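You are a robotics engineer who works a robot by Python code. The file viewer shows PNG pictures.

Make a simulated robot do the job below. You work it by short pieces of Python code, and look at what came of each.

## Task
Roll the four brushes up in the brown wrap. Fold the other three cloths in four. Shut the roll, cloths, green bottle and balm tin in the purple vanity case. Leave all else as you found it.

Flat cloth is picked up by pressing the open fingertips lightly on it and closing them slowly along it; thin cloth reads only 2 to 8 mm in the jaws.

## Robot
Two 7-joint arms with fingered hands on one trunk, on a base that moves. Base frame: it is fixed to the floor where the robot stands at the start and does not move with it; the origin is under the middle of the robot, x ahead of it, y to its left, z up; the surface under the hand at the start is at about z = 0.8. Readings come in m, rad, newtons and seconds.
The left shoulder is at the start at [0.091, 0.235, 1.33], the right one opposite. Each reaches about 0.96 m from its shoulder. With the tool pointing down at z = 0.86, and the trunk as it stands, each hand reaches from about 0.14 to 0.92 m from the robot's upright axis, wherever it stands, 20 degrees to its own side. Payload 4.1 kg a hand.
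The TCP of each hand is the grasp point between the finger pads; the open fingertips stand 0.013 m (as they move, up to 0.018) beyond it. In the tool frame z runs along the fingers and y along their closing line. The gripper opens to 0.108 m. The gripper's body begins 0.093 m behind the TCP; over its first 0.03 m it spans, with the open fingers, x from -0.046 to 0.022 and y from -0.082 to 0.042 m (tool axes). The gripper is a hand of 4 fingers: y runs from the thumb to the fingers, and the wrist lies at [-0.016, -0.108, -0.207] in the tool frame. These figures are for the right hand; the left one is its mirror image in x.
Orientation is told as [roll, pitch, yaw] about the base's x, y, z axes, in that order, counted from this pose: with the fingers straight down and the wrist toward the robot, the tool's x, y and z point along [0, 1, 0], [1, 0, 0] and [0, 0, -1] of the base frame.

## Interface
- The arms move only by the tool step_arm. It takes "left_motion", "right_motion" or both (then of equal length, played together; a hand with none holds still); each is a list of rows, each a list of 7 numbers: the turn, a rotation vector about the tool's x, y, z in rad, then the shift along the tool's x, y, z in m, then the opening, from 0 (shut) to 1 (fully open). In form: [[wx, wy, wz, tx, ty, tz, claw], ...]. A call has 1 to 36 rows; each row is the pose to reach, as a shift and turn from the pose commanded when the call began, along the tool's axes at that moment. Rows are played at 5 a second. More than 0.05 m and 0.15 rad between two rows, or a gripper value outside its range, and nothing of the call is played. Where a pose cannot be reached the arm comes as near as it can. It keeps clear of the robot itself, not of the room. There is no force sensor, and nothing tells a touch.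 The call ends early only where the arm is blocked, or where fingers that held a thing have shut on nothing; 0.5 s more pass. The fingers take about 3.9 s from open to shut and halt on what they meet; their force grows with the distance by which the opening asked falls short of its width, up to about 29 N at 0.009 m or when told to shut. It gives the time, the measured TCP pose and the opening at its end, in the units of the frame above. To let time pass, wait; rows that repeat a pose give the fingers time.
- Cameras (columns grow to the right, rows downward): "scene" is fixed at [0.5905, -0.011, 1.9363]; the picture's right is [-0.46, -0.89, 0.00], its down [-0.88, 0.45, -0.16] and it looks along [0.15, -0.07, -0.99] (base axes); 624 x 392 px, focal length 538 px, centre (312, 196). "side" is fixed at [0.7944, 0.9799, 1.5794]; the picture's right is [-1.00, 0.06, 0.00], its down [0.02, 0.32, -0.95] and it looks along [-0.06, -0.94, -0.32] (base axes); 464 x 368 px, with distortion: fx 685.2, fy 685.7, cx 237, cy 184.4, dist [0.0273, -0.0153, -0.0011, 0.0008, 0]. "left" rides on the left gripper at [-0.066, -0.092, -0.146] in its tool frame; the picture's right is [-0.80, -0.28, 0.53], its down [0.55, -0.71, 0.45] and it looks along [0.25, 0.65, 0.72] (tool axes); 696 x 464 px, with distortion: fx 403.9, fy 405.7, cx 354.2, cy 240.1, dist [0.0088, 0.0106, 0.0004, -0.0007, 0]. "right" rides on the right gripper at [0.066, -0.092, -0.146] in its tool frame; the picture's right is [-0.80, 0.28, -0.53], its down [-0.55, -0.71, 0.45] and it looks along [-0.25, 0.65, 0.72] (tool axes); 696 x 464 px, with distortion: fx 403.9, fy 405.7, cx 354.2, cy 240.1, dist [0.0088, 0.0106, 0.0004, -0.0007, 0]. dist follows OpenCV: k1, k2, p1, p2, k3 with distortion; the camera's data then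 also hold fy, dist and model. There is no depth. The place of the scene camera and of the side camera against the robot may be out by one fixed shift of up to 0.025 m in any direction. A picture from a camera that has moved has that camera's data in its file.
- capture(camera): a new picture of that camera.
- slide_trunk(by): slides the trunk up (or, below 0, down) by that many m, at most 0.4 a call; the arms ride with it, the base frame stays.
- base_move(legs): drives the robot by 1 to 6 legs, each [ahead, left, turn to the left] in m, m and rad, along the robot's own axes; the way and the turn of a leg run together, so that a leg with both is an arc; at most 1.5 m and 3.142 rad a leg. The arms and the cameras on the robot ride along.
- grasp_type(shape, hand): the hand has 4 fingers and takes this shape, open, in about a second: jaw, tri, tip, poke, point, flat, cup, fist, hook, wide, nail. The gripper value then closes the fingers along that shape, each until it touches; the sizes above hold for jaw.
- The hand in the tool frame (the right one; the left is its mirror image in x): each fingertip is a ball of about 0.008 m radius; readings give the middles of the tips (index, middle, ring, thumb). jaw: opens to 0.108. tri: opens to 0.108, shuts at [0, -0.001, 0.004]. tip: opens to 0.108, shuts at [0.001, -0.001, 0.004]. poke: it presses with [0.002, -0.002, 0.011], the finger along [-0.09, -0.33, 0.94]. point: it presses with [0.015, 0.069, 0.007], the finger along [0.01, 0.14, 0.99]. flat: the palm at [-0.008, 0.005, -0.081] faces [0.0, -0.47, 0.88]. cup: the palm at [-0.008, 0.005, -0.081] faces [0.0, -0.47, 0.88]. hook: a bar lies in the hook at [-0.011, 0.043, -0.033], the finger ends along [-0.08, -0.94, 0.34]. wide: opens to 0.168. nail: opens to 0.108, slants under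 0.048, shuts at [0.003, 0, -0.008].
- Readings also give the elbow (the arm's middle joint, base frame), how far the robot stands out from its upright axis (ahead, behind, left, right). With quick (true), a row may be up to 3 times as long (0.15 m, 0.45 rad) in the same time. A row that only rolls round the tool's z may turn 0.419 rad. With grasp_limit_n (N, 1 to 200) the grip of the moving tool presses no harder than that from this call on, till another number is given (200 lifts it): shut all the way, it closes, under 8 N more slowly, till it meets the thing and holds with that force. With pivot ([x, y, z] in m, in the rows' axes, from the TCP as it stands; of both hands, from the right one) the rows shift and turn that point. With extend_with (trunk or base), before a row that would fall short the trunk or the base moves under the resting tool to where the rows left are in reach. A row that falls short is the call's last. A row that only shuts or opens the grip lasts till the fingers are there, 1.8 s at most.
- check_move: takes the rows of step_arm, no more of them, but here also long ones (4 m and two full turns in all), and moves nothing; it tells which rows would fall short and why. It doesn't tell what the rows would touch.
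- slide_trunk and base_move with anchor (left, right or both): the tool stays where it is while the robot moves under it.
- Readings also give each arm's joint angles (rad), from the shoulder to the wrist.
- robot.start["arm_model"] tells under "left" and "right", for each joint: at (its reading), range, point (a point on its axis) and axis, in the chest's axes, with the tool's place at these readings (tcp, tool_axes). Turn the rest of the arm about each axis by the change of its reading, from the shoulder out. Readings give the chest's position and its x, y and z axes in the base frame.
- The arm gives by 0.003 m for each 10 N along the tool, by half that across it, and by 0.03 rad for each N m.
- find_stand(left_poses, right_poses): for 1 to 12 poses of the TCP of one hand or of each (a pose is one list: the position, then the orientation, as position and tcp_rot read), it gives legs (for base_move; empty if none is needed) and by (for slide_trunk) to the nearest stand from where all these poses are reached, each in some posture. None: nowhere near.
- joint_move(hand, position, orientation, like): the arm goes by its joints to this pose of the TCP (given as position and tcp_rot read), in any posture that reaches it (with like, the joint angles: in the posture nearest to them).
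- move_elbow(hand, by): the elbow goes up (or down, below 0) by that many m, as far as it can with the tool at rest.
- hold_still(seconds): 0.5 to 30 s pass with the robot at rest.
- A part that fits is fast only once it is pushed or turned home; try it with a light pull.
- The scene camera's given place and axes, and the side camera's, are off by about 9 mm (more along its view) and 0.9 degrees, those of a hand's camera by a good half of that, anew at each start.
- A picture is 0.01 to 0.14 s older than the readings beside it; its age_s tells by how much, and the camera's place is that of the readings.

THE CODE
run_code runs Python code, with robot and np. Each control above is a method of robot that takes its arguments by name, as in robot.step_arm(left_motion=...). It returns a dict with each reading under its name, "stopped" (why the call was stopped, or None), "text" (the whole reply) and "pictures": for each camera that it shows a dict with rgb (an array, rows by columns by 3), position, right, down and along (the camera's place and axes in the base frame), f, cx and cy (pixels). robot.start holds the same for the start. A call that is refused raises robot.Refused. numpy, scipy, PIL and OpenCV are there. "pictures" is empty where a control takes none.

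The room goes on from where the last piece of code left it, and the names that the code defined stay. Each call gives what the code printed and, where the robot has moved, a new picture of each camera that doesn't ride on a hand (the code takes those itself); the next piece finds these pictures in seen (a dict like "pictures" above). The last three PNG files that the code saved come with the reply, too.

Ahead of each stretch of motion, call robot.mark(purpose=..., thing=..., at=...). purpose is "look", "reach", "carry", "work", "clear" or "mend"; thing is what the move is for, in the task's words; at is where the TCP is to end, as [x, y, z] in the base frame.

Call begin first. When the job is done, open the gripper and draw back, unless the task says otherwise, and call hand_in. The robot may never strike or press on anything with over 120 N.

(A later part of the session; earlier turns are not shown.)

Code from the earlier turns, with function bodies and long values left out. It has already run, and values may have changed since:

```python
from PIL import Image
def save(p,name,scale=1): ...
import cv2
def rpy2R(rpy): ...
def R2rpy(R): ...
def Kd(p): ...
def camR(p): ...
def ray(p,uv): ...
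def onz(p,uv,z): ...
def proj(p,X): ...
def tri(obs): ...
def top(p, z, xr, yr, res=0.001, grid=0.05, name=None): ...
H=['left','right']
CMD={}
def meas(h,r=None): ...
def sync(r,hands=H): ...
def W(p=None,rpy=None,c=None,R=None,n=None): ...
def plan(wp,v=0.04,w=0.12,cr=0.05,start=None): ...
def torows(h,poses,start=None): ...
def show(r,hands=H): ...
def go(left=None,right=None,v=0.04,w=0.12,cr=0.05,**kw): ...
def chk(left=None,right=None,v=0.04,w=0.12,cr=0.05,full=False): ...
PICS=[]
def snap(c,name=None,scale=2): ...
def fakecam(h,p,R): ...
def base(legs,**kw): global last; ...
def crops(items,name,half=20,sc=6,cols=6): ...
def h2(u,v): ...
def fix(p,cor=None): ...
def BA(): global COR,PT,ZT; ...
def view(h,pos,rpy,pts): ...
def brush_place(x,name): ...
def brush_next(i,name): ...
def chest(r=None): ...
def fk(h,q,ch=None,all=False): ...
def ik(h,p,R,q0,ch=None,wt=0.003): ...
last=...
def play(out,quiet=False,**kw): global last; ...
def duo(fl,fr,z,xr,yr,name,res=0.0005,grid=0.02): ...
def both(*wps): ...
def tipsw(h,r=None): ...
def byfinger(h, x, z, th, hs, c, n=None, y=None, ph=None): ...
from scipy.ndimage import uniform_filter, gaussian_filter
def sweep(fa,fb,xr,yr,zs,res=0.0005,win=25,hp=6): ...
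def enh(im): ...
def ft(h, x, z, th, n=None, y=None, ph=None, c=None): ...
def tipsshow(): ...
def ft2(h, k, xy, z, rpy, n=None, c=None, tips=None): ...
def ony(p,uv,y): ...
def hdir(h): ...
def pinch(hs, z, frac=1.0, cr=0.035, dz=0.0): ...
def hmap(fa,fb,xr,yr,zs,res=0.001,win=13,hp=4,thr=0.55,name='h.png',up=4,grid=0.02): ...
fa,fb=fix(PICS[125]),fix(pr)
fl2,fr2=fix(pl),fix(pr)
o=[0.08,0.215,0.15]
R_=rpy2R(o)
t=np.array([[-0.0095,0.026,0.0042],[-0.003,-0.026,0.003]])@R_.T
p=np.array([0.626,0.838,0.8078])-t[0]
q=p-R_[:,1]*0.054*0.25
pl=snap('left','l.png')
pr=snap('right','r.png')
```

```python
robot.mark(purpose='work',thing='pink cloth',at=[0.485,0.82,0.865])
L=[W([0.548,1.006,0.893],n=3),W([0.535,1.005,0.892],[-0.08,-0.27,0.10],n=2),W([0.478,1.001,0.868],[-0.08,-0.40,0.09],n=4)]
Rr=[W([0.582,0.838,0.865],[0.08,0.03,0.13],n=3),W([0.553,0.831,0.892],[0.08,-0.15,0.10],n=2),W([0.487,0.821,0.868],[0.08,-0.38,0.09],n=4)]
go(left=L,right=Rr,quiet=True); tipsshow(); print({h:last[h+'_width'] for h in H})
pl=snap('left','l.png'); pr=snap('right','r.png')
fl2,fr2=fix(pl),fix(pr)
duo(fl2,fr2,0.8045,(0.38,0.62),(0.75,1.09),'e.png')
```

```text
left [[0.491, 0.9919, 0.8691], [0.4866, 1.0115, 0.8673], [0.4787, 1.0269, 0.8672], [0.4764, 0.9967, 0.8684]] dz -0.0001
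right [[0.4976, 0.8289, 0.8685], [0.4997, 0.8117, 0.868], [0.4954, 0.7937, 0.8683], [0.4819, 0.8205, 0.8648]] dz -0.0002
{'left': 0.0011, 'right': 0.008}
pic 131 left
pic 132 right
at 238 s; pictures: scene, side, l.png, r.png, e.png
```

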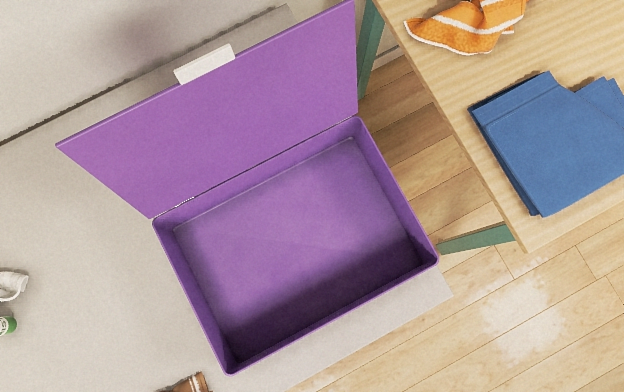

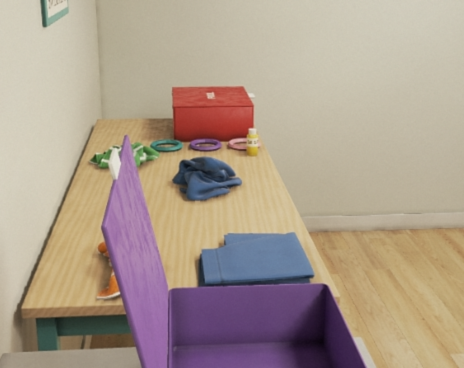

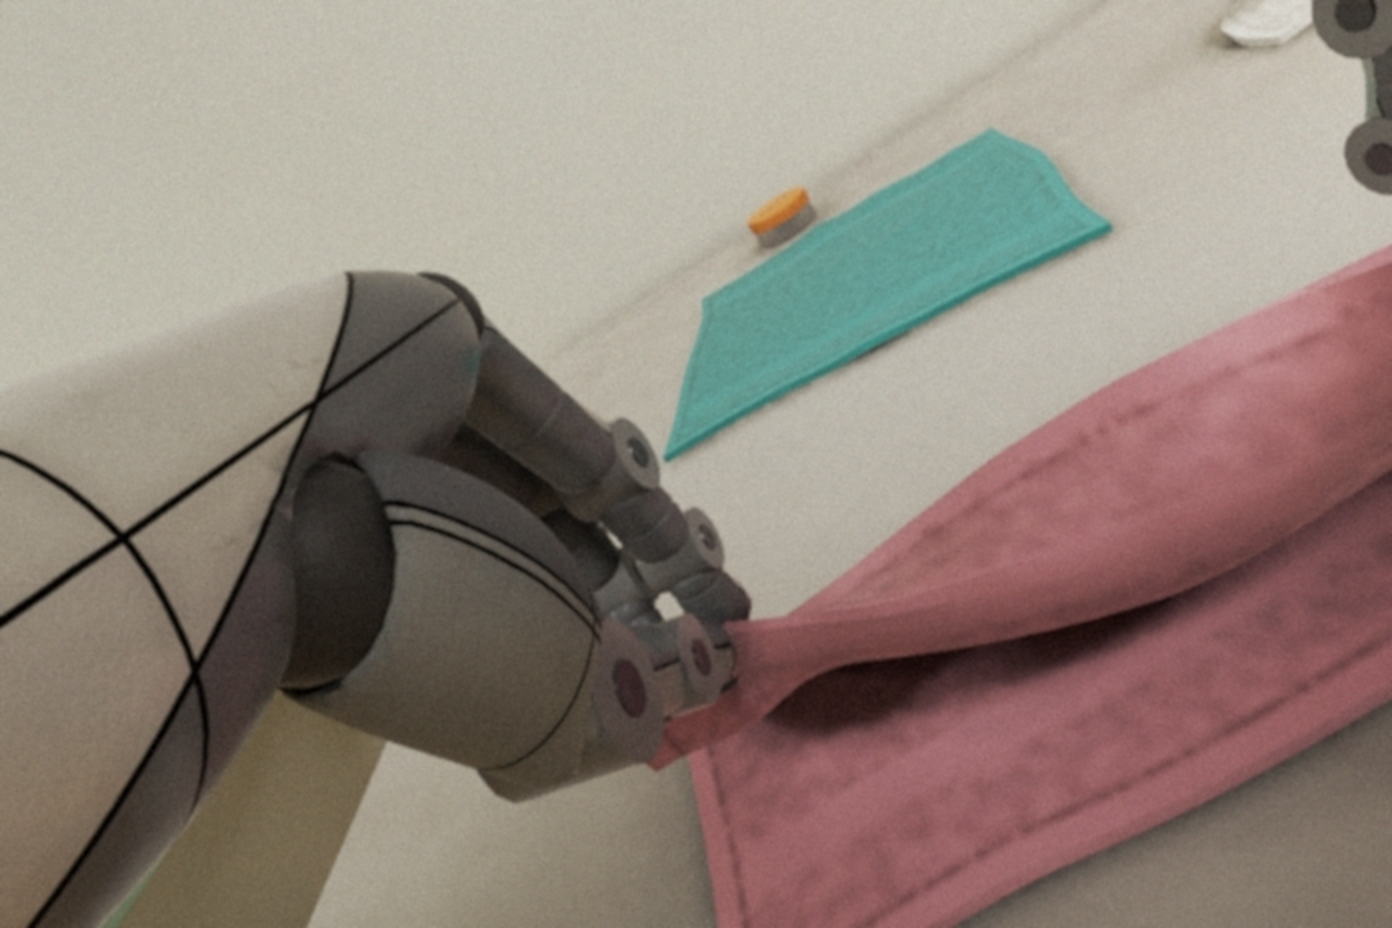

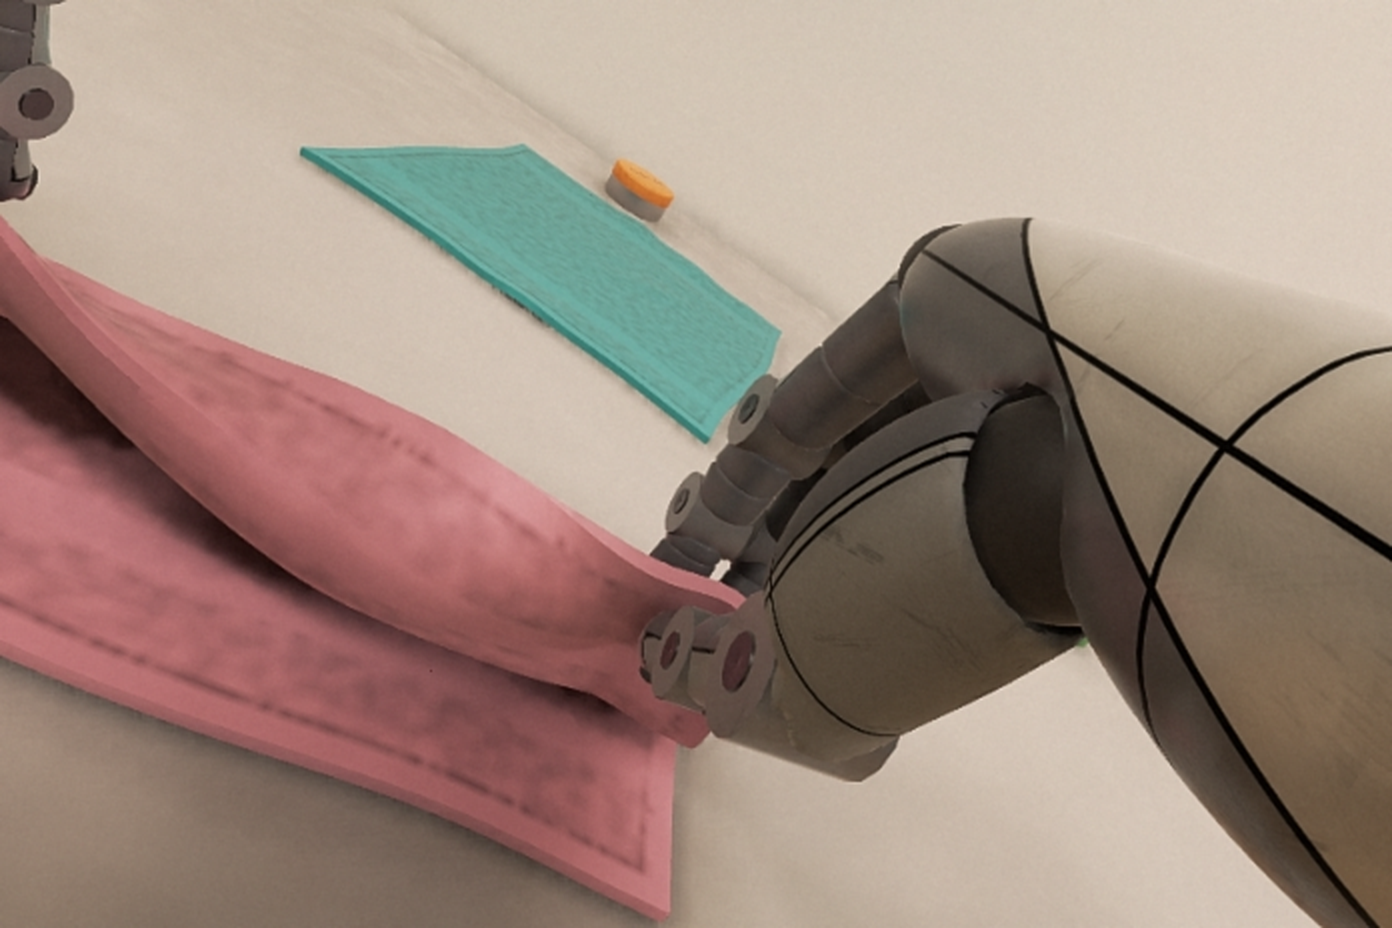

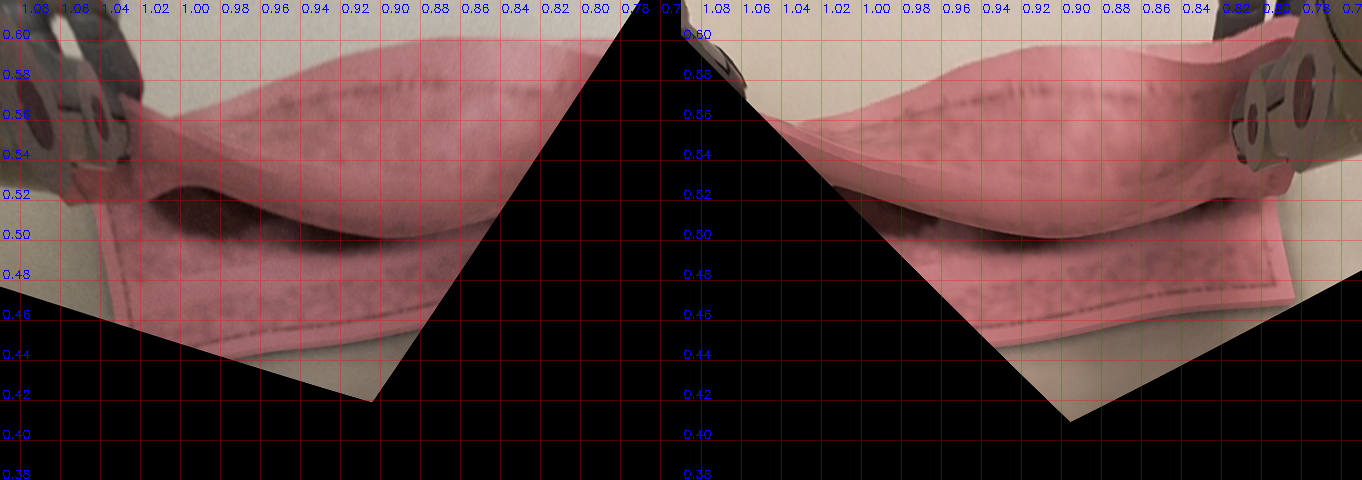

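```python
def stereo(fa,fb,cen,nrm,size=(0.2,0.14),ds=np.arange(-0.06,0.06,0.001),res=0.0008,win=15,hp=3.5,thr=0.7):
    # sweep of planes with normal nrm round cen; gives a cloud
    nrm=np.array(nrm,float); nrm/=np.linalg.norm(nrm)
    u=np.array(fa['position'])-np.array(fb['position']); u-=nrm*(u@nrm); u/=np.linalg.norm(u); v=np.cross(nrm,u)
    U,V=np.meshgrid(np.arange(-size[0]/2,size[0]/2,res),np.arange(-size[1]/2,size[1]/2,res))
    o=(np.array(fa['position'])+np.array(fb['position']))/2
    P0=np.array(cen)+U[...,None]*u+V[...,None]*v
    D0=(o-np.array(cen))@nrm
    gs=[np.log(np.asarray(f['rgb']).astype(np.float32).mean(2)+5) for f in (fa,fb)]
    S=[]
    for d in ds:
        P=o+(P0-o)*((D0-d)/D0); ims=[]; ok=True
        for f,g in zip((fa,fb),gs):
            uv=proj(f,P.reshape(-1,3)).astype(np.float32)
            ok=ok&((uv[:,0]>2)&(uv[:,0]<693)&(uv[:,1]>2)&(uv[:,1]<461)).reshape(U.shape)
            a=cv2.remap(g,uv[:,0].reshape(U.shape),uv[:,1].reshape(U.shape),cv2.INTER_LINEAR,borderMode=cv2.BORDER_REPLICATE)
            a=gaussian_filter(a,1.0)-gaussian_filter(a,hp); a=np.diff(a,axis=1,append=a[:,-1:]); ims.append(gaussian_filter(a,0.8))
        a,b=ims
        s=uniform_filter(a*b,win)/np.sqrt(uniform_filter(a*a,win)*uniform_filter(b*b,win)+1e-14)
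        S.append(np.where(ok,s,0))
    S=np.array(S); k=S.argmax(0); M=S.max(0); d=ds[k]
    P=o+(P0-o)*((D0-d)/D0)[...,None]
    m=(M>thr)&(k>0)&(k<len(ds)-1)
    return P[m],M[m]
def profiles(P,ys,xr,zr,name='h.png',ax=0,res=0.0004,w=0.004):
    ims=[]
    for y in ys:
        im=np.full((int((zr[1]-zr[0])/res),int((xr[1]-xr[0])/res),3),255,np.uint8)
        for x in np.arange(np.ceil(xr[0]*50)/50,xr[1],0.02):
            c=int((x-xr[0])/res); cv2.line(im,(c,0),(c,im.shape[0]),(210,210,210),1); cv2.putText(im,'%.2f'%x,(c+1,im.shape[0]-3),0,0.35,(0,0,255),1)
        for z in np.arange(np.ceil(zr[0]*50)/50,zr[1],0.02):
            r=int((zr[1]-z)/res); cv2.line(im,(0,r),(im.shape[1],r),(210,210,210),1); cv2.putText(im,'%.2f'%z,(1,r-2),0,0.35,(0,0,255),1)
        for q in P[np.abs(P[:,1-ax]-y)<w]: cv2.circle(im,(int((q[ax]-xr[0])/res),int((zr[1]-q[2])/res)),1,(200,0,0),-1)
        cv2.putText(im,'%.3f'%y,(60,14),0,0.5,(0,0,0),1); im[:,-1]=0; im[-1]=0; ims.append(im)
    while len(ims)%3: ims.append(np.full_like(ims[0],255))
    Image.fromarray(np.vstack([np.hstack(ims[i:i+3]) for i in range(0,len(ims),3)])).save(name)
P1,M=stereo(fl2,fr2,[0.48,0.91,0.84],[-0.8,0,0.6],thr=0.6)
P2,M=stereo(fl2,fr2,[0.48,0.91,0.82],[0,0,1],ds=np.arange(-0.025,0.08,0.001),thr=0.6)
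profiles(np.vstack([P1,P2]),[0.96,0.94,0.92,0.90,0.88,0.86],(0.42,0.60),(0.79,0.90))
print(tri([(fl2,h2(1120,415)),(fr2,h2(395,442))]))
```

```text
(array([0.4883, 0.8964, 0.8676]), [0.0006517468904689081, 0.000651746890468916])
at 238 s; pictures: h.png
```

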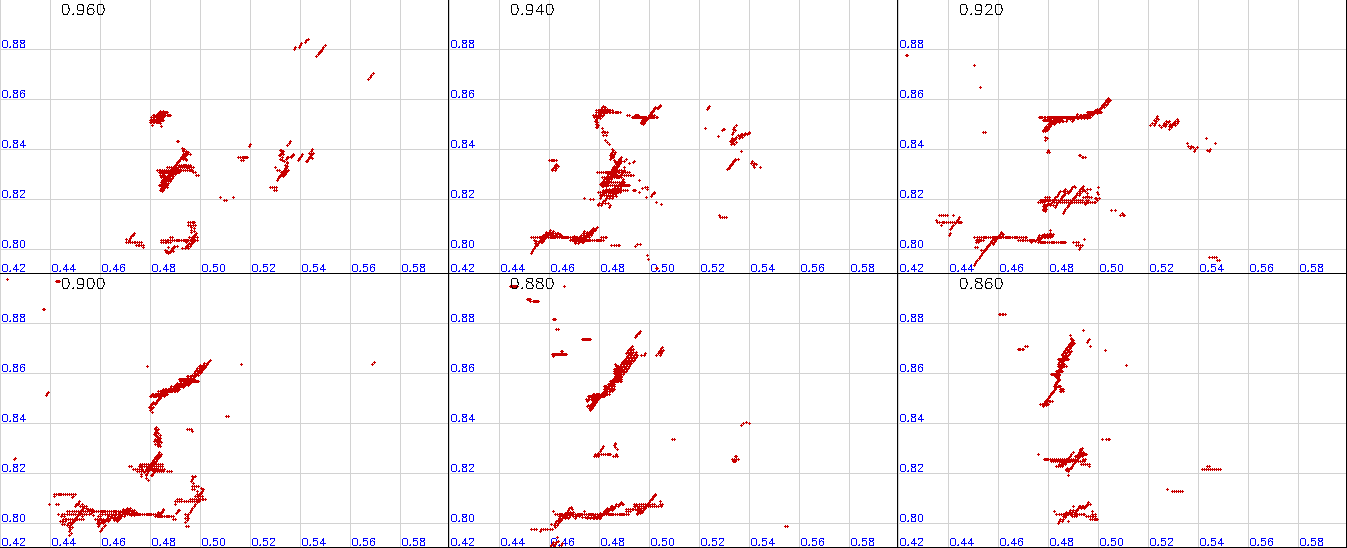

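```python
L=[W([0.474,0.999,0.848],[-0.06,-0.62,0.12],n=3),W([0.470,0.997,0.827],[-0.05,-0.80,0.14],n=3)]
Rr=[W([0.489,0.813,0.848],[0.06,-0.62,0.11],n=3),W([0.491,0.808,0.827],[0.05,-0.80,0.12],n=3)]
r=chk(left=L,right=Rr)
if 'every row' in r['text']:
    robot.mark(purpose='work',thing='pink cloth',at=[0.491,0.808,0.827])
    go(left=L,right=Rr,quiet=True); tipsshow(); print({h:last[h+'_width'] for h in H})
    pl=snap('left','l.png'); pr=snap('right','r.png')
    fl2,fr2=fix(pl),fix(pr)
    duo(fl2,fr2,0.8045,(0.38,0.62),(0.75,1.09),'e.png')
```

```text
6 rows: every row is in reach
left fingertips at the last pose, as now bent (base frame): [[0.484, 0.989, 0.832], [0.477, 1.008, 0.83], [0.469, 1.023, 0.828], [0.471, 0.993, 0.828]]
right fingertips at the last pose, as now bent (base frame): [[0.499, 0.816, 0.832], [0.503, 0.799, 0.832], [0.499, 0.781, 0.83], [0.487, 0.809, 0.822]]
left [[0.4847, 0.9871, 0.8334], [0.4769, 1.0081, 0.8302], [0.4694, 1.0227, 0.829], [0.4706, 0.993, 0.8279]] dz 0.0007
right [[0.4996, 0.8161, 0.8321], [0.5028, 0.7993, 0.831], [0.4982, 0.7809, 0.8306], [0.4867, 0.809, 0.8227]] dz 0.0
{'left': 0.0, 'right': 0.008}
pic 133 left
pic 134 right
at 242 s; pictures: scene, side, l.png, r.png, e.png
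```

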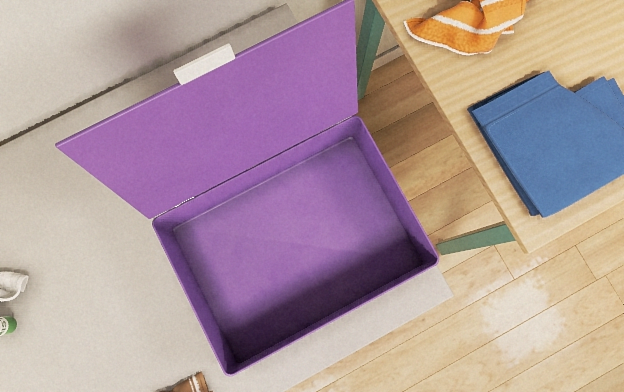

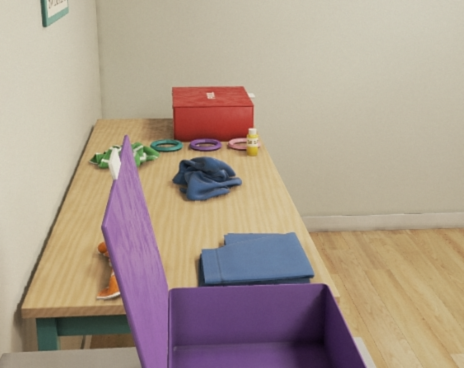

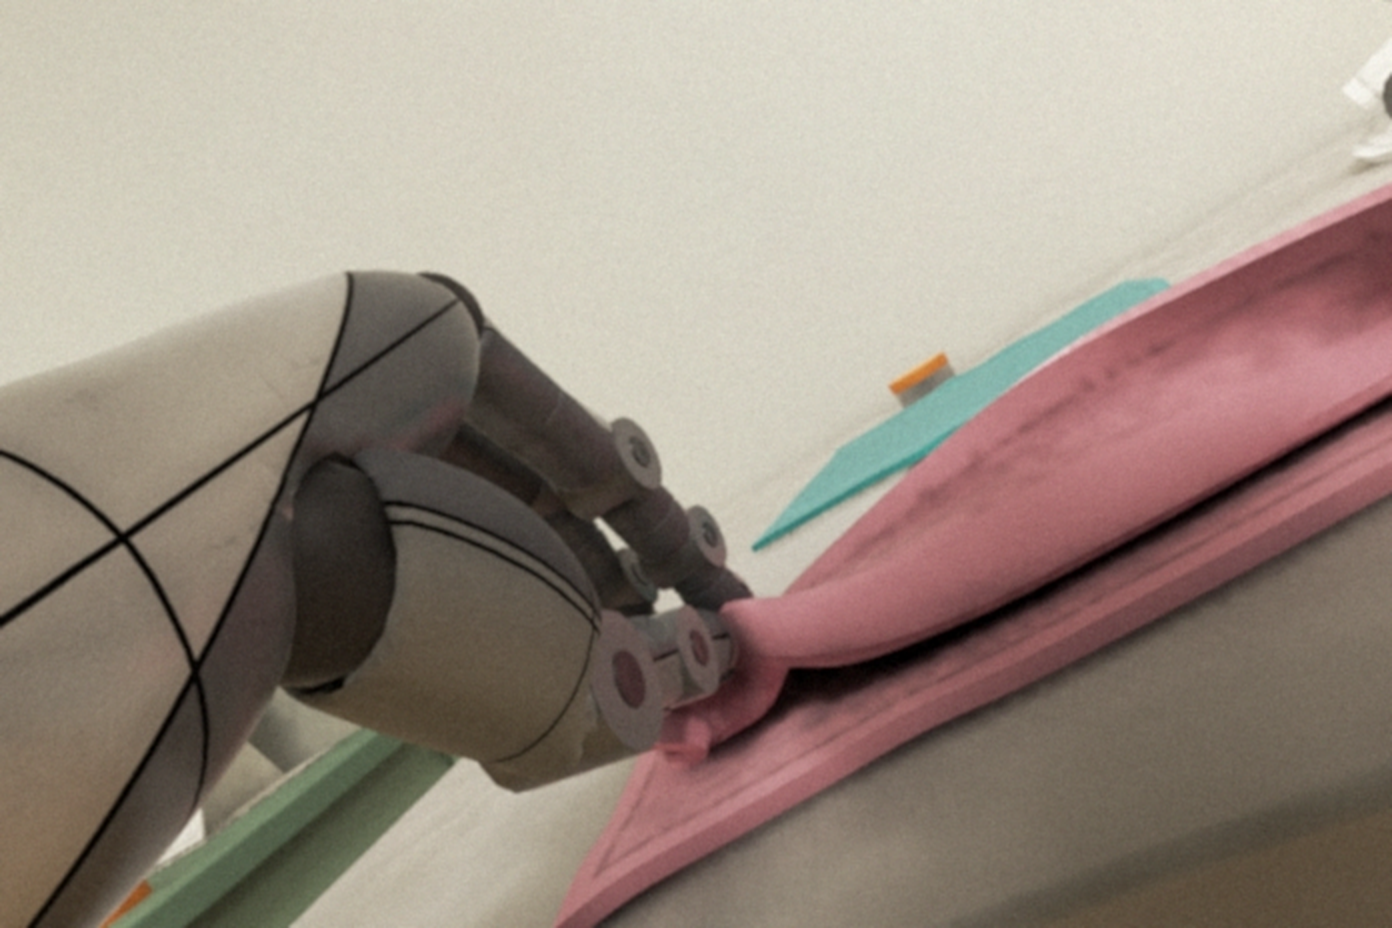

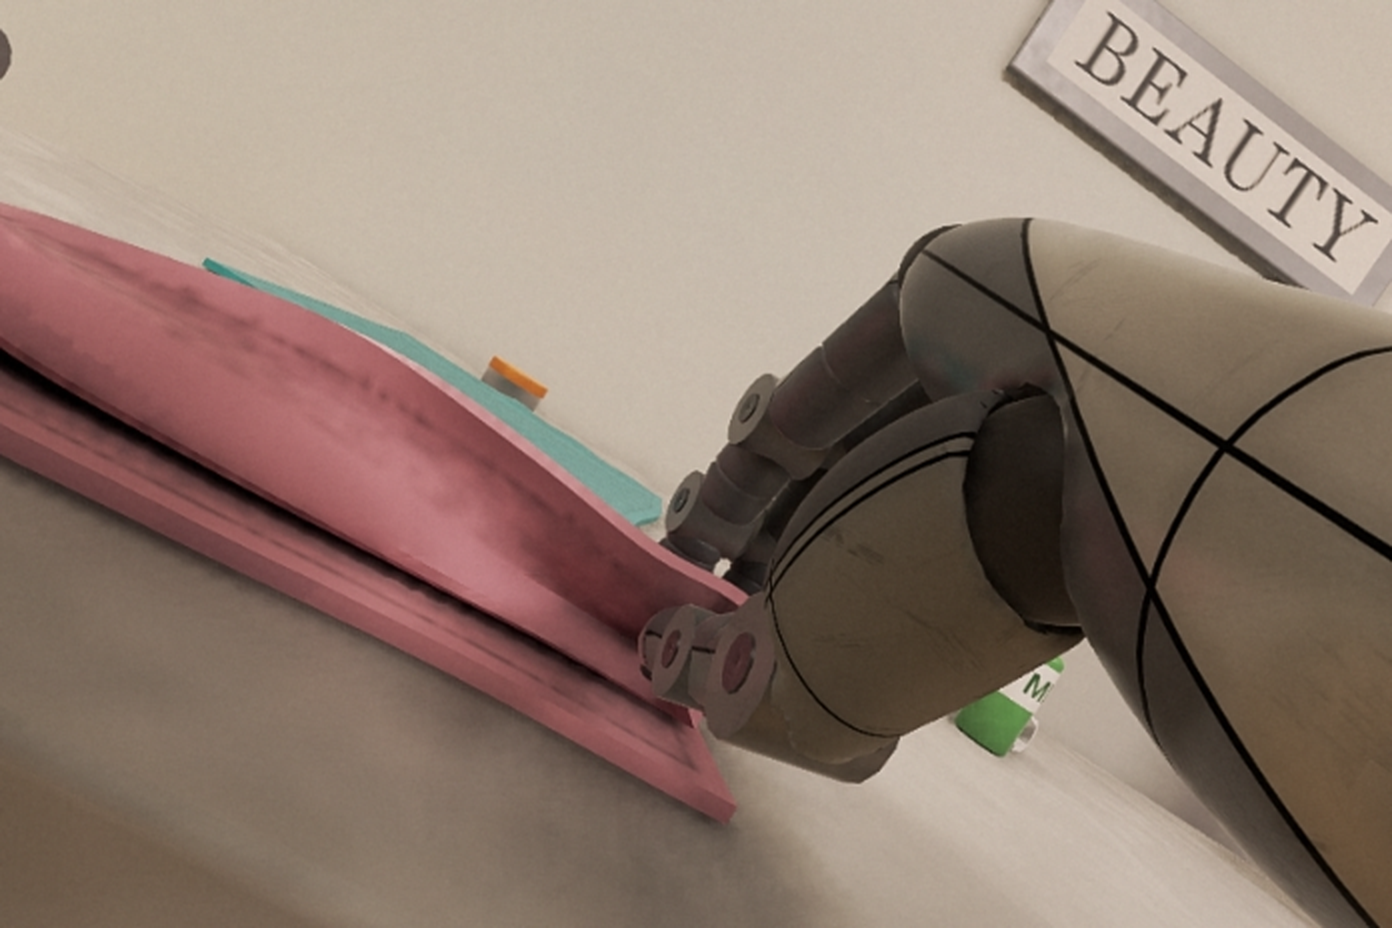

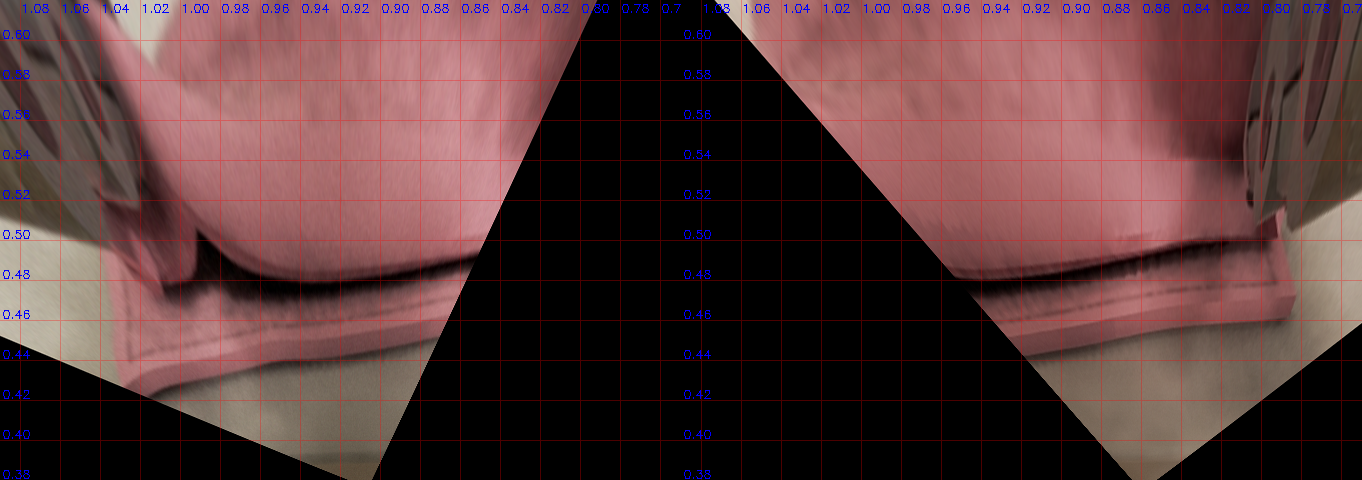

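```python
robot.mark(purpose='clear',thing='pink cloth',at=[0.45,0.808,0.875])
pL,pR=CMD['left'][0],CMD['right'][0]
L=[W(pL+[-0.001,0,0.003],c=0.10,n=3),W(pL+[-0.010,0,0.007],c=0.22,n=3),W(pL+[-0.045,0,0.012],[-0.05,-0.7,0.14],c=0.24,n=3),W([0.435,1.0,0.885],[-0.06,-0.35,0.1],c=0.28,n=4)]
Rr=[W(pR+[0.0,0,0.004],c=0.12,n=3),W(pR+[-0.008,0,0.010],c=0.22,n=3),W(pR+[-0.04,0,0.016],[0.05,-0.7,0.12],c=0.24,n=3),W([0.455,0.808,0.885],[0.06,-0.35,0.1],c=0.28,n=4)]
r=chk(left=L,right=Rr)
go(left=L,right=Rr,quiet=True); tipsshow()
pl=snap('left','l.png'); pr=snap('right','r.png')
fl2,fr2=fix(pl),fix(pr)
duo(fl2,fr2,0.808,(0.38,0.62),(0.75,1.09),'e.png')
```

```text
13 rows: every row is in reach
left fingertips at the last pose, as now bent (base frame): [[0.45, 0.99, 0.885], [0.443, 1.01, 0.884], [0.435, 1.026, 0.884], [0.436, 0.996, 0.886]]
right fingertips at the last pose, as now bent (base frame): [[0.465, 0.816, 0.885], [0.468, 0.799, 0.884], [0.464, 0.781, 0.886], [0.45, 0.809, 0.882]]
left [[0.458, 0.9932, 0.8892], [0.4567, 1.0114, 0.8886], [0.454, 1.0281, 0.8918], [0.4138, 0.9978, 0.8749]] dz 0.0003
right [[0.4752, 0.8173, 0.8889], [0.4787, 0.7996, 0.8875], [0.4794, 0.7812, 0.8911], [0.4347, 0.804, 0.8736]] dz -0.0004
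pic 135 left
pic 136 right
at 245 s; pictures: scene, side, l.png, r.png, e.png
```

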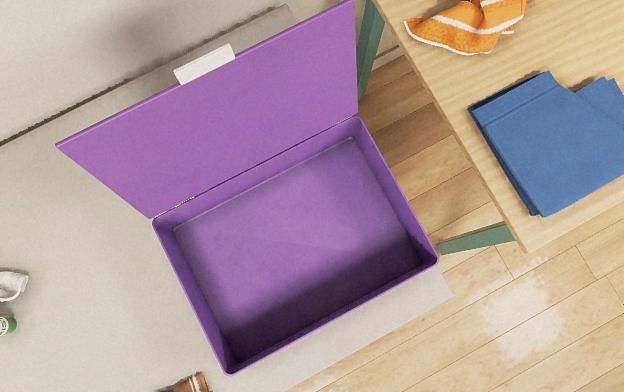

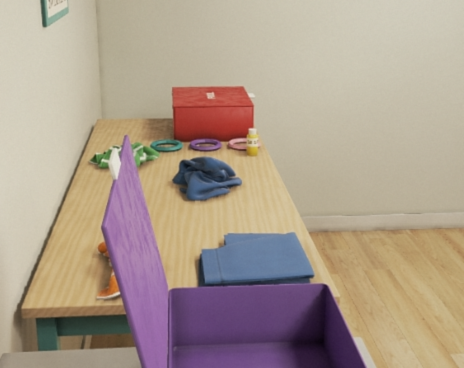

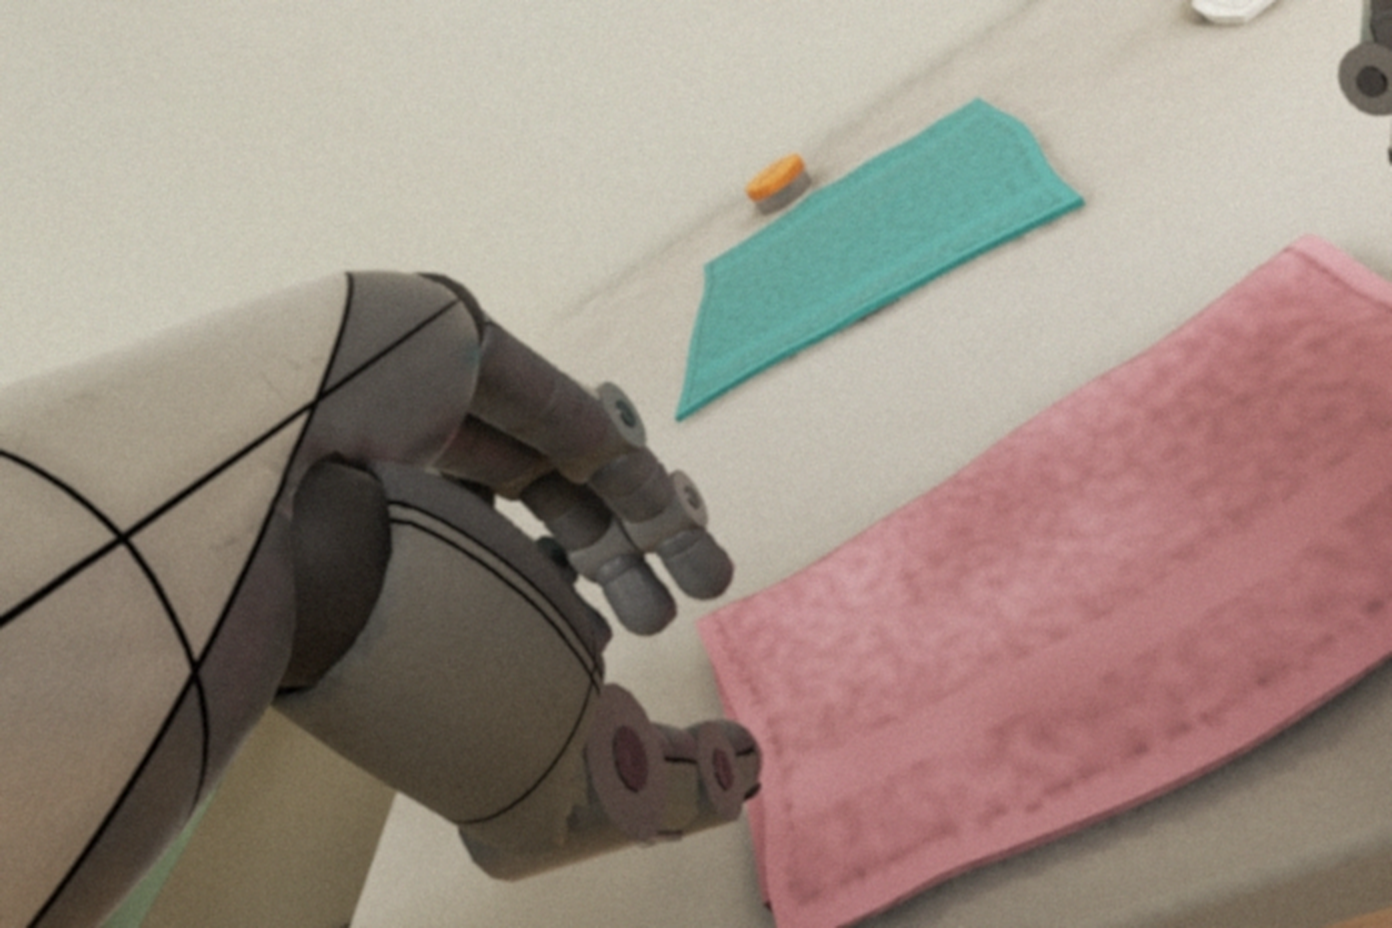

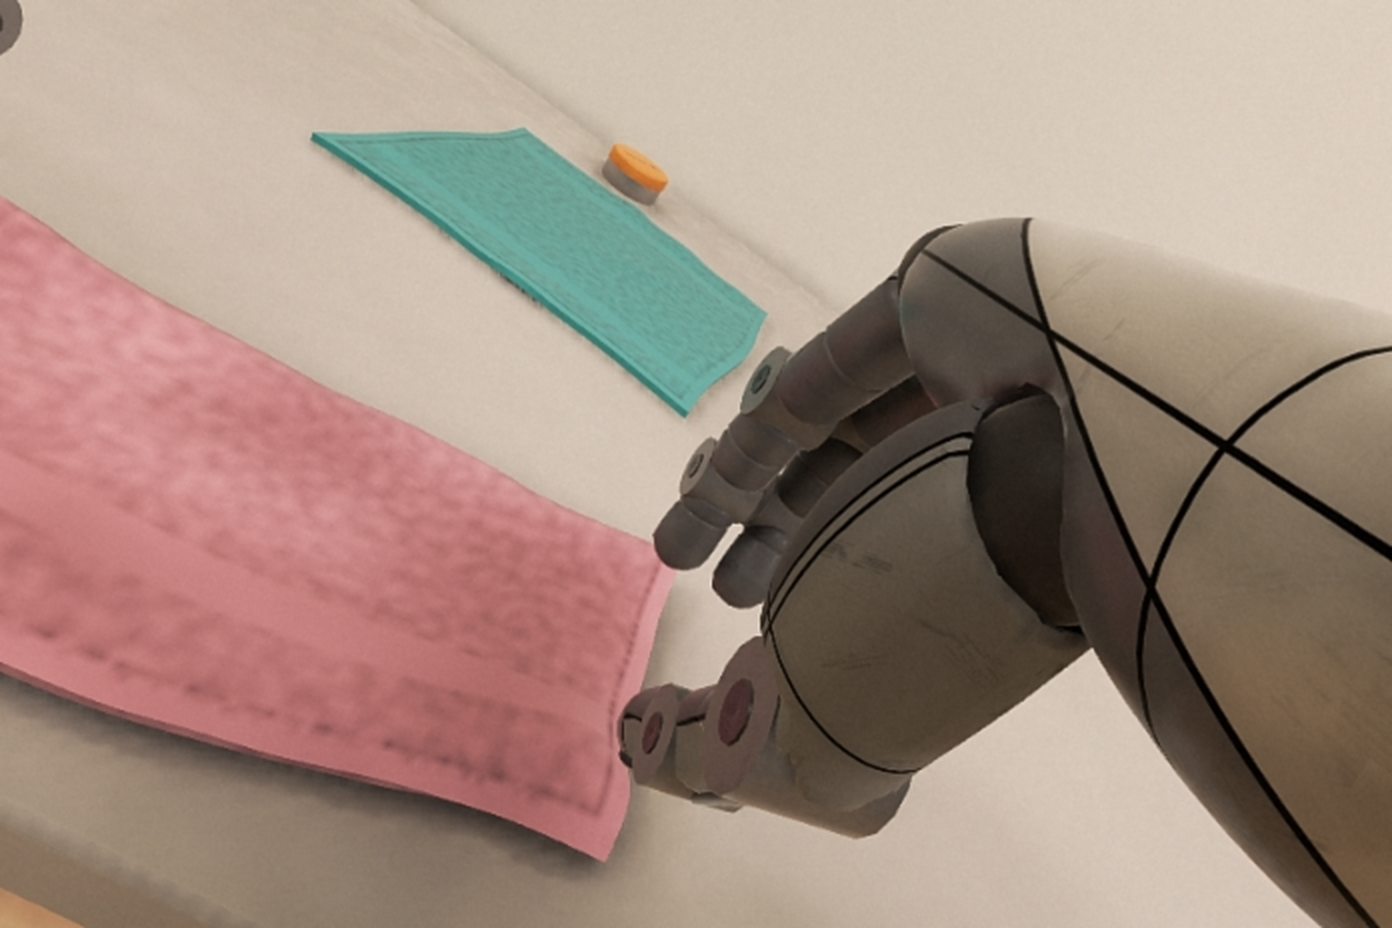

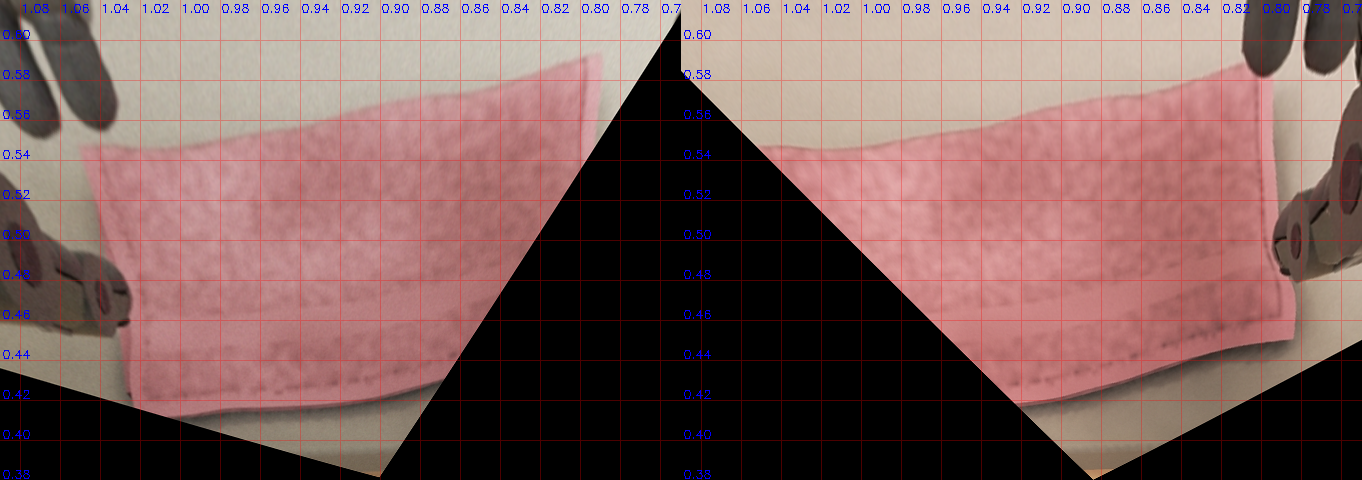

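```python
P2,M=stereo(fl2,fr2,[0.49,0.91,0.81],[0,0,1],size=(0.24,0.2),ds=np.arange(-0.015,0.03,0.0005),thr=0.55,win=17)
profiles(P2,[0.96,0.94,0.92,0.90,0.88,0.86],(0.40,0.60),(0.79,0.85),res=0.0004)
Image.fromarray(pl['rgb'][330:464,330:530]).resize((1200,804),Image.BICUBIC).save('l.png')
Image.fromarray(pr['rgb'][250:464,150:380]).resize((1150,1070),Image.BICUBIC).save('r.png')
```

```text
at 245 s; pictures: h.png, l.png, r.png
```

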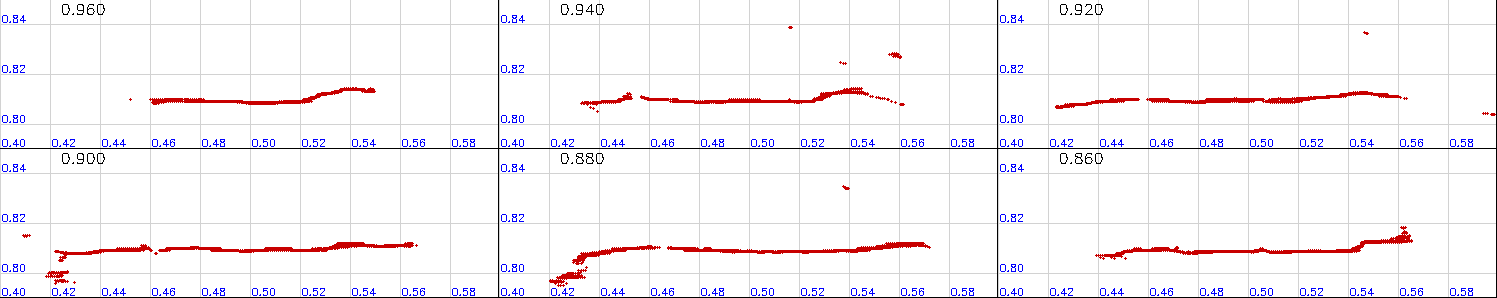

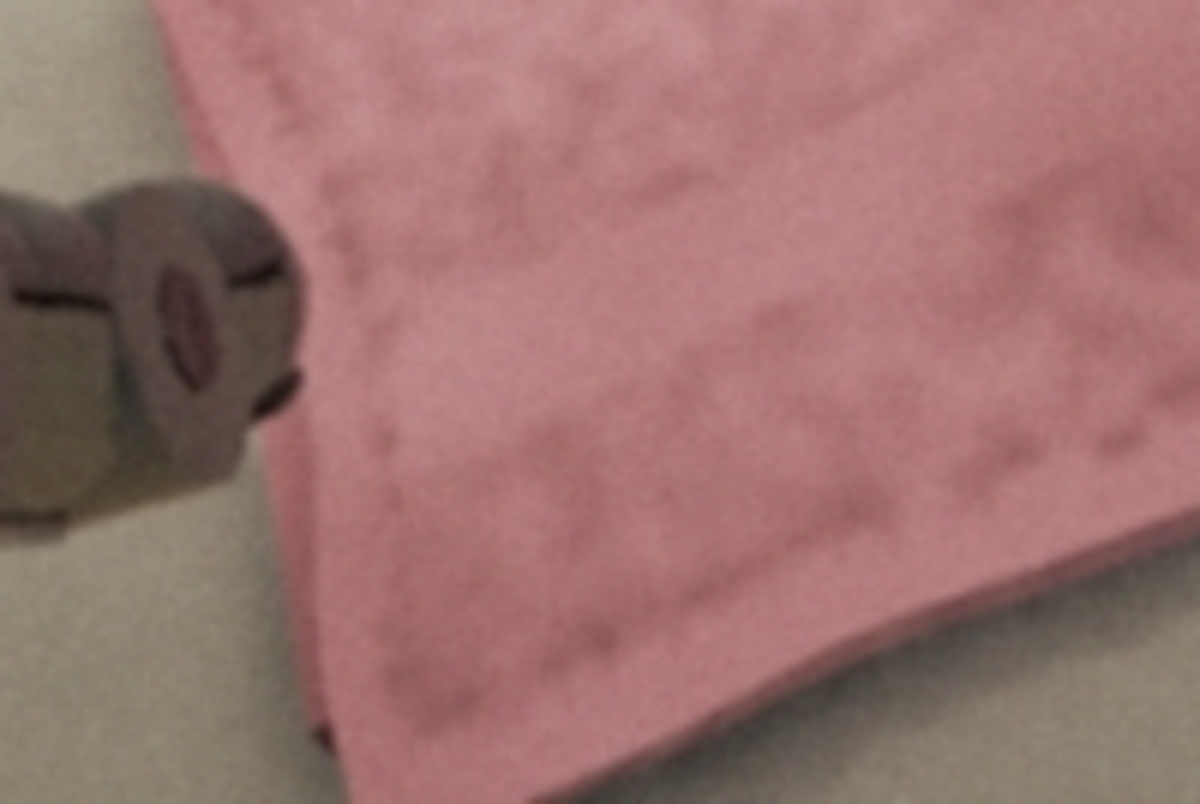

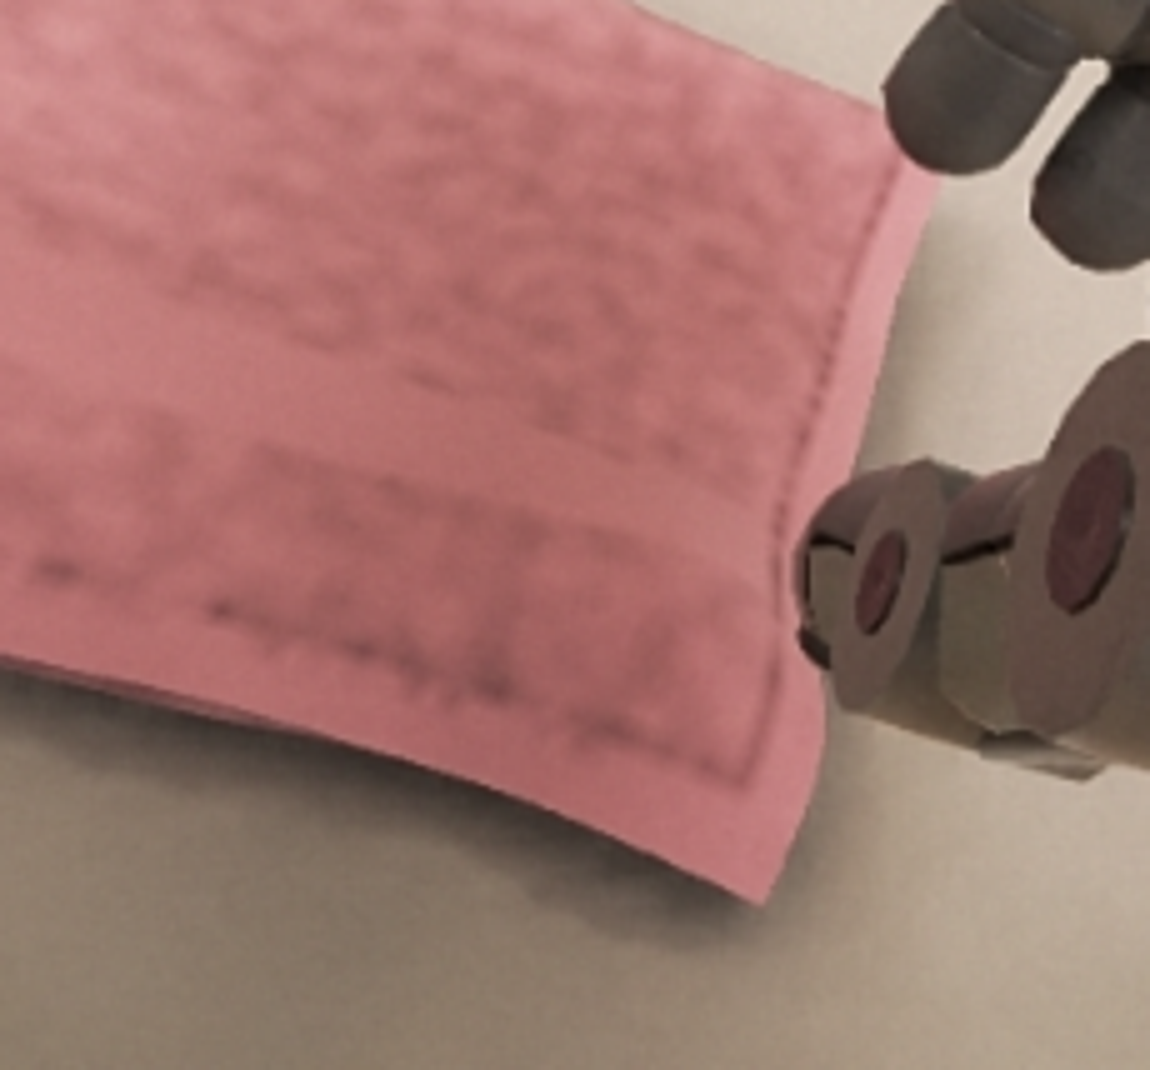

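```python
fa,fb=fix(PICS[126]),fix(PICS[127])
for n_,a,b in [('FL',(681,272),(543,61)),('FR',(1014,80),(839,298)),('NL',(668,497),(225,134))]:
    print(n_,tri([(fa,h2(*a)),(fb,h2(*b))]),onz(fa,h2(*a),0.8045).round(4),onz(fb,h2(*b),0.8045).round(4))
print('tin',tri([(fa,h2(761,157)),(fb,h2(691,95))]))
duo(fa,fb,0.8045,(0.70,1.10),(0.76,1.10),'e.png')
P=lambda p,o:list(p)+list(o)
for xx in (0.975,):
    print(robot.find_stand(left_poses=[P([xx,1.015,0.812],[-0.08,0.05,-0.07]),P([0.79,1.03,0.83],[-0.05,-0.5,-0.07])],right_poses=[P([xx-0.02,0.835,0.812],[0.08,0.05,-0.07]),P([0.77,0.85,0.83],[0.05,-0.5,-0.07])])['text'])
r=chk(left=[W([0.975,1.015,0.812],[-0.08,0.05,-0.07])],right=[W([0.955,0.835,0.812],[0.08,0.05,-0.07])])
```

```text
FL (array([0.9828, 1.0449, 0.807 ]), [4.108720218351572e-05, 4.1087202183345344e-05]) [0.9894 1.0462 0.8045] [0.9886 1.0468 0.8045]
FR (array([0.96  , 0.8024, 0.809 ]), [0.0005074653904509031, 0.0005074653904509534]) [0.9702 0.7997 0.8045] [0.9715 0.8011 0.8045]
NL (array([0.7195, 1.0554, 0.8192]), [0.00015974547112716783, 0.00015974547112721486]) [0.7406 1.0643 0.8045] [0.738  1.0686 0.8045]
tin (array([1.0187, 0.9586, 0.8348]), [0.0002698919123160334, 0.00026989191231585147])
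legs: [[0.3, -0.075, 0.0]]
by: 0.0
16 rows: left hand would fall short: row 14, 15, 16 (row 14: the arm is stretched; short by 0.027 m and 0.017 rad; no clear posture reaches the last pose from here; it does with the base 0.1 m ahead and 0.0 to the left and the trunk moved by -0.15; with extend_with the robot looks for a place from which the rows are in reach)
right hand would fall short: row 14, 15, 16 (row 14: the arm is stretched; short by 0.023 m and 0.017 rad; the last pose is in reach with the trunk moved by -0.2 m; with extend_with the robot looks for a place from which the rows are in reach)
left fingertips at the last pose, as now bent (base frame): [[0.996, 1.005, 0.809], [0.998, 1.023, 0.807], [1.0, 1.04, 0.81], [0.952, 1.017, 0.811]]
right fingertips at the last pose, as now bent (base frame): [[0.977, 0.84, 0.808], [0.977, 0.822, 0.807], [0.976, 0.805, 0.809], [0.932, 0.835, 0.811]]
at 245 s; pictures: scene, side, e.png
```

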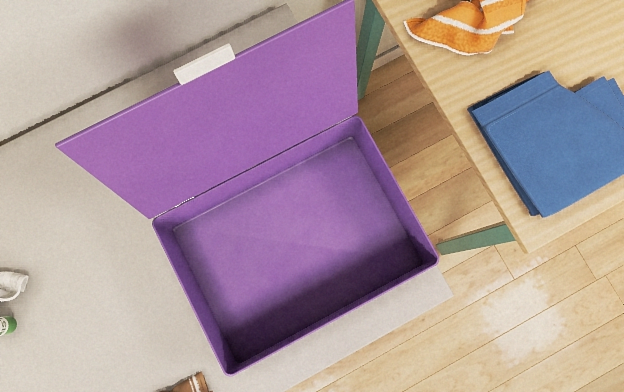

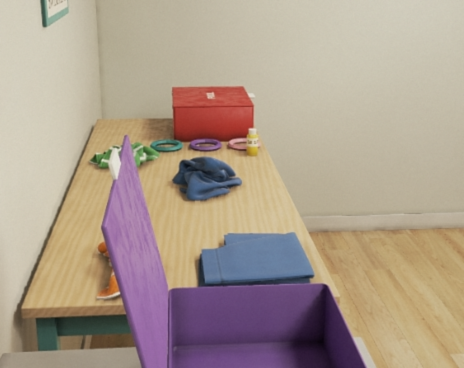

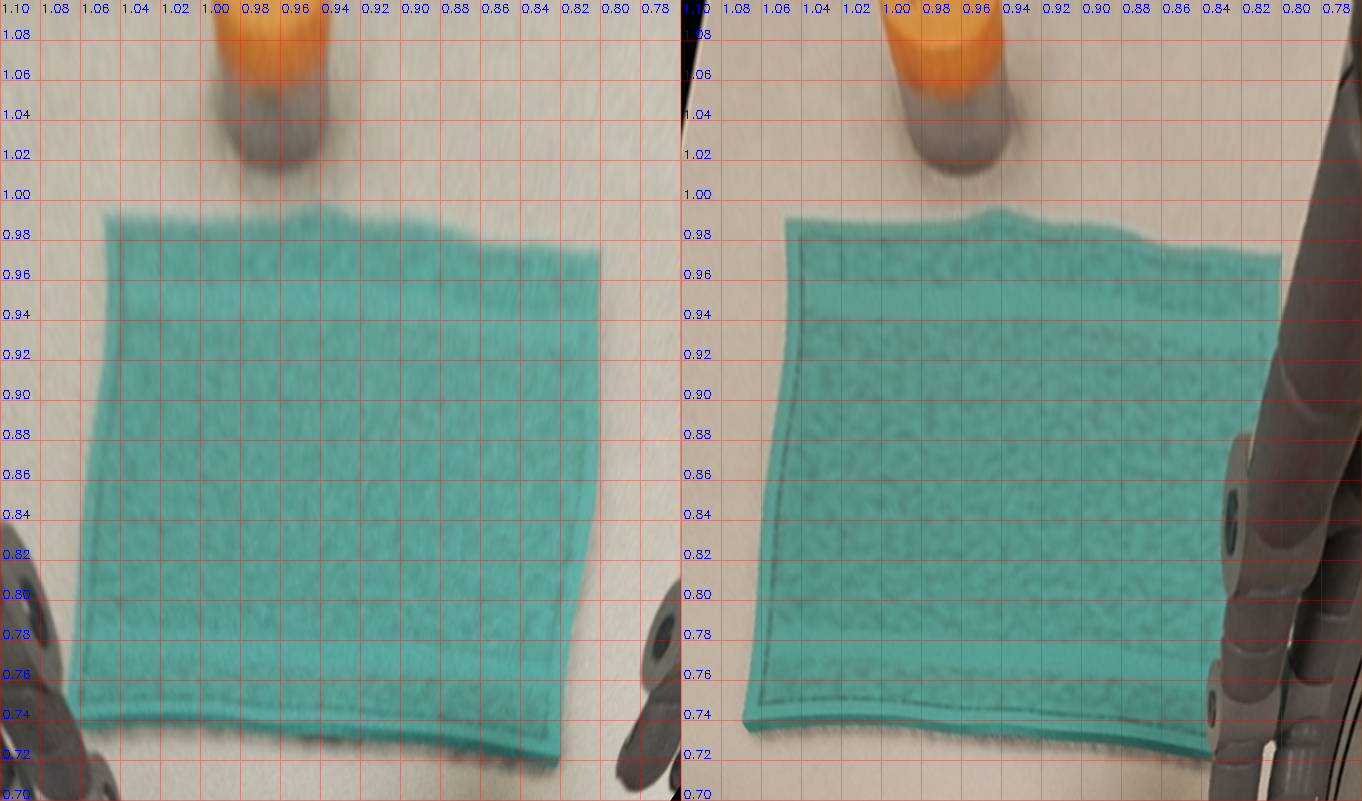

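```python
sel=[96,109,91,90,86,89]
ims=[top(fix(PICS[i]),0.0,(-0.1,0.9),(0.2,1.4),res=0.003,grid=0.1) for i in sel]
Image.fromarray(np.vstack([np.hstack(ims[:3]),np.hstack(ims[3:])])).save('e.png')
ims=[]
for i in range(0,24):
    p=PICS[i]; a=cv2.resize(np.asarray(p['rgb']).astype(np.uint8),(348,232)); cv2.putText(a,'%d %s'%(i,p['cam']),(4,16),0,0.6,(255,0,0),2); ims.append(a)
Image.fromarray(np.vstack([np.hstack(ims[i:i+4]) for i in range(0,24,4)])).save('hist.png')
print([k for k in robot.start.keys()])
```

```text
['stopped', 'text', 'time', 'left_position', 'left_tcp_rot', 'left_width', 'left_shape', 'left_fingertips', 'left_joint angles', 'left_elbow', 'right_position', 'right_tcp_rot', 'right_width', 'right_shape', 'right_fingertips', 'right_joint angles', 'right_elbow', 'trunk travel left (down, up)', 'robot x, y, heading', 'stands out', 'chest position', 'chest axes', 'pictures', 'arm_model']
at 245 s; pictures: e.png, hist.png
```

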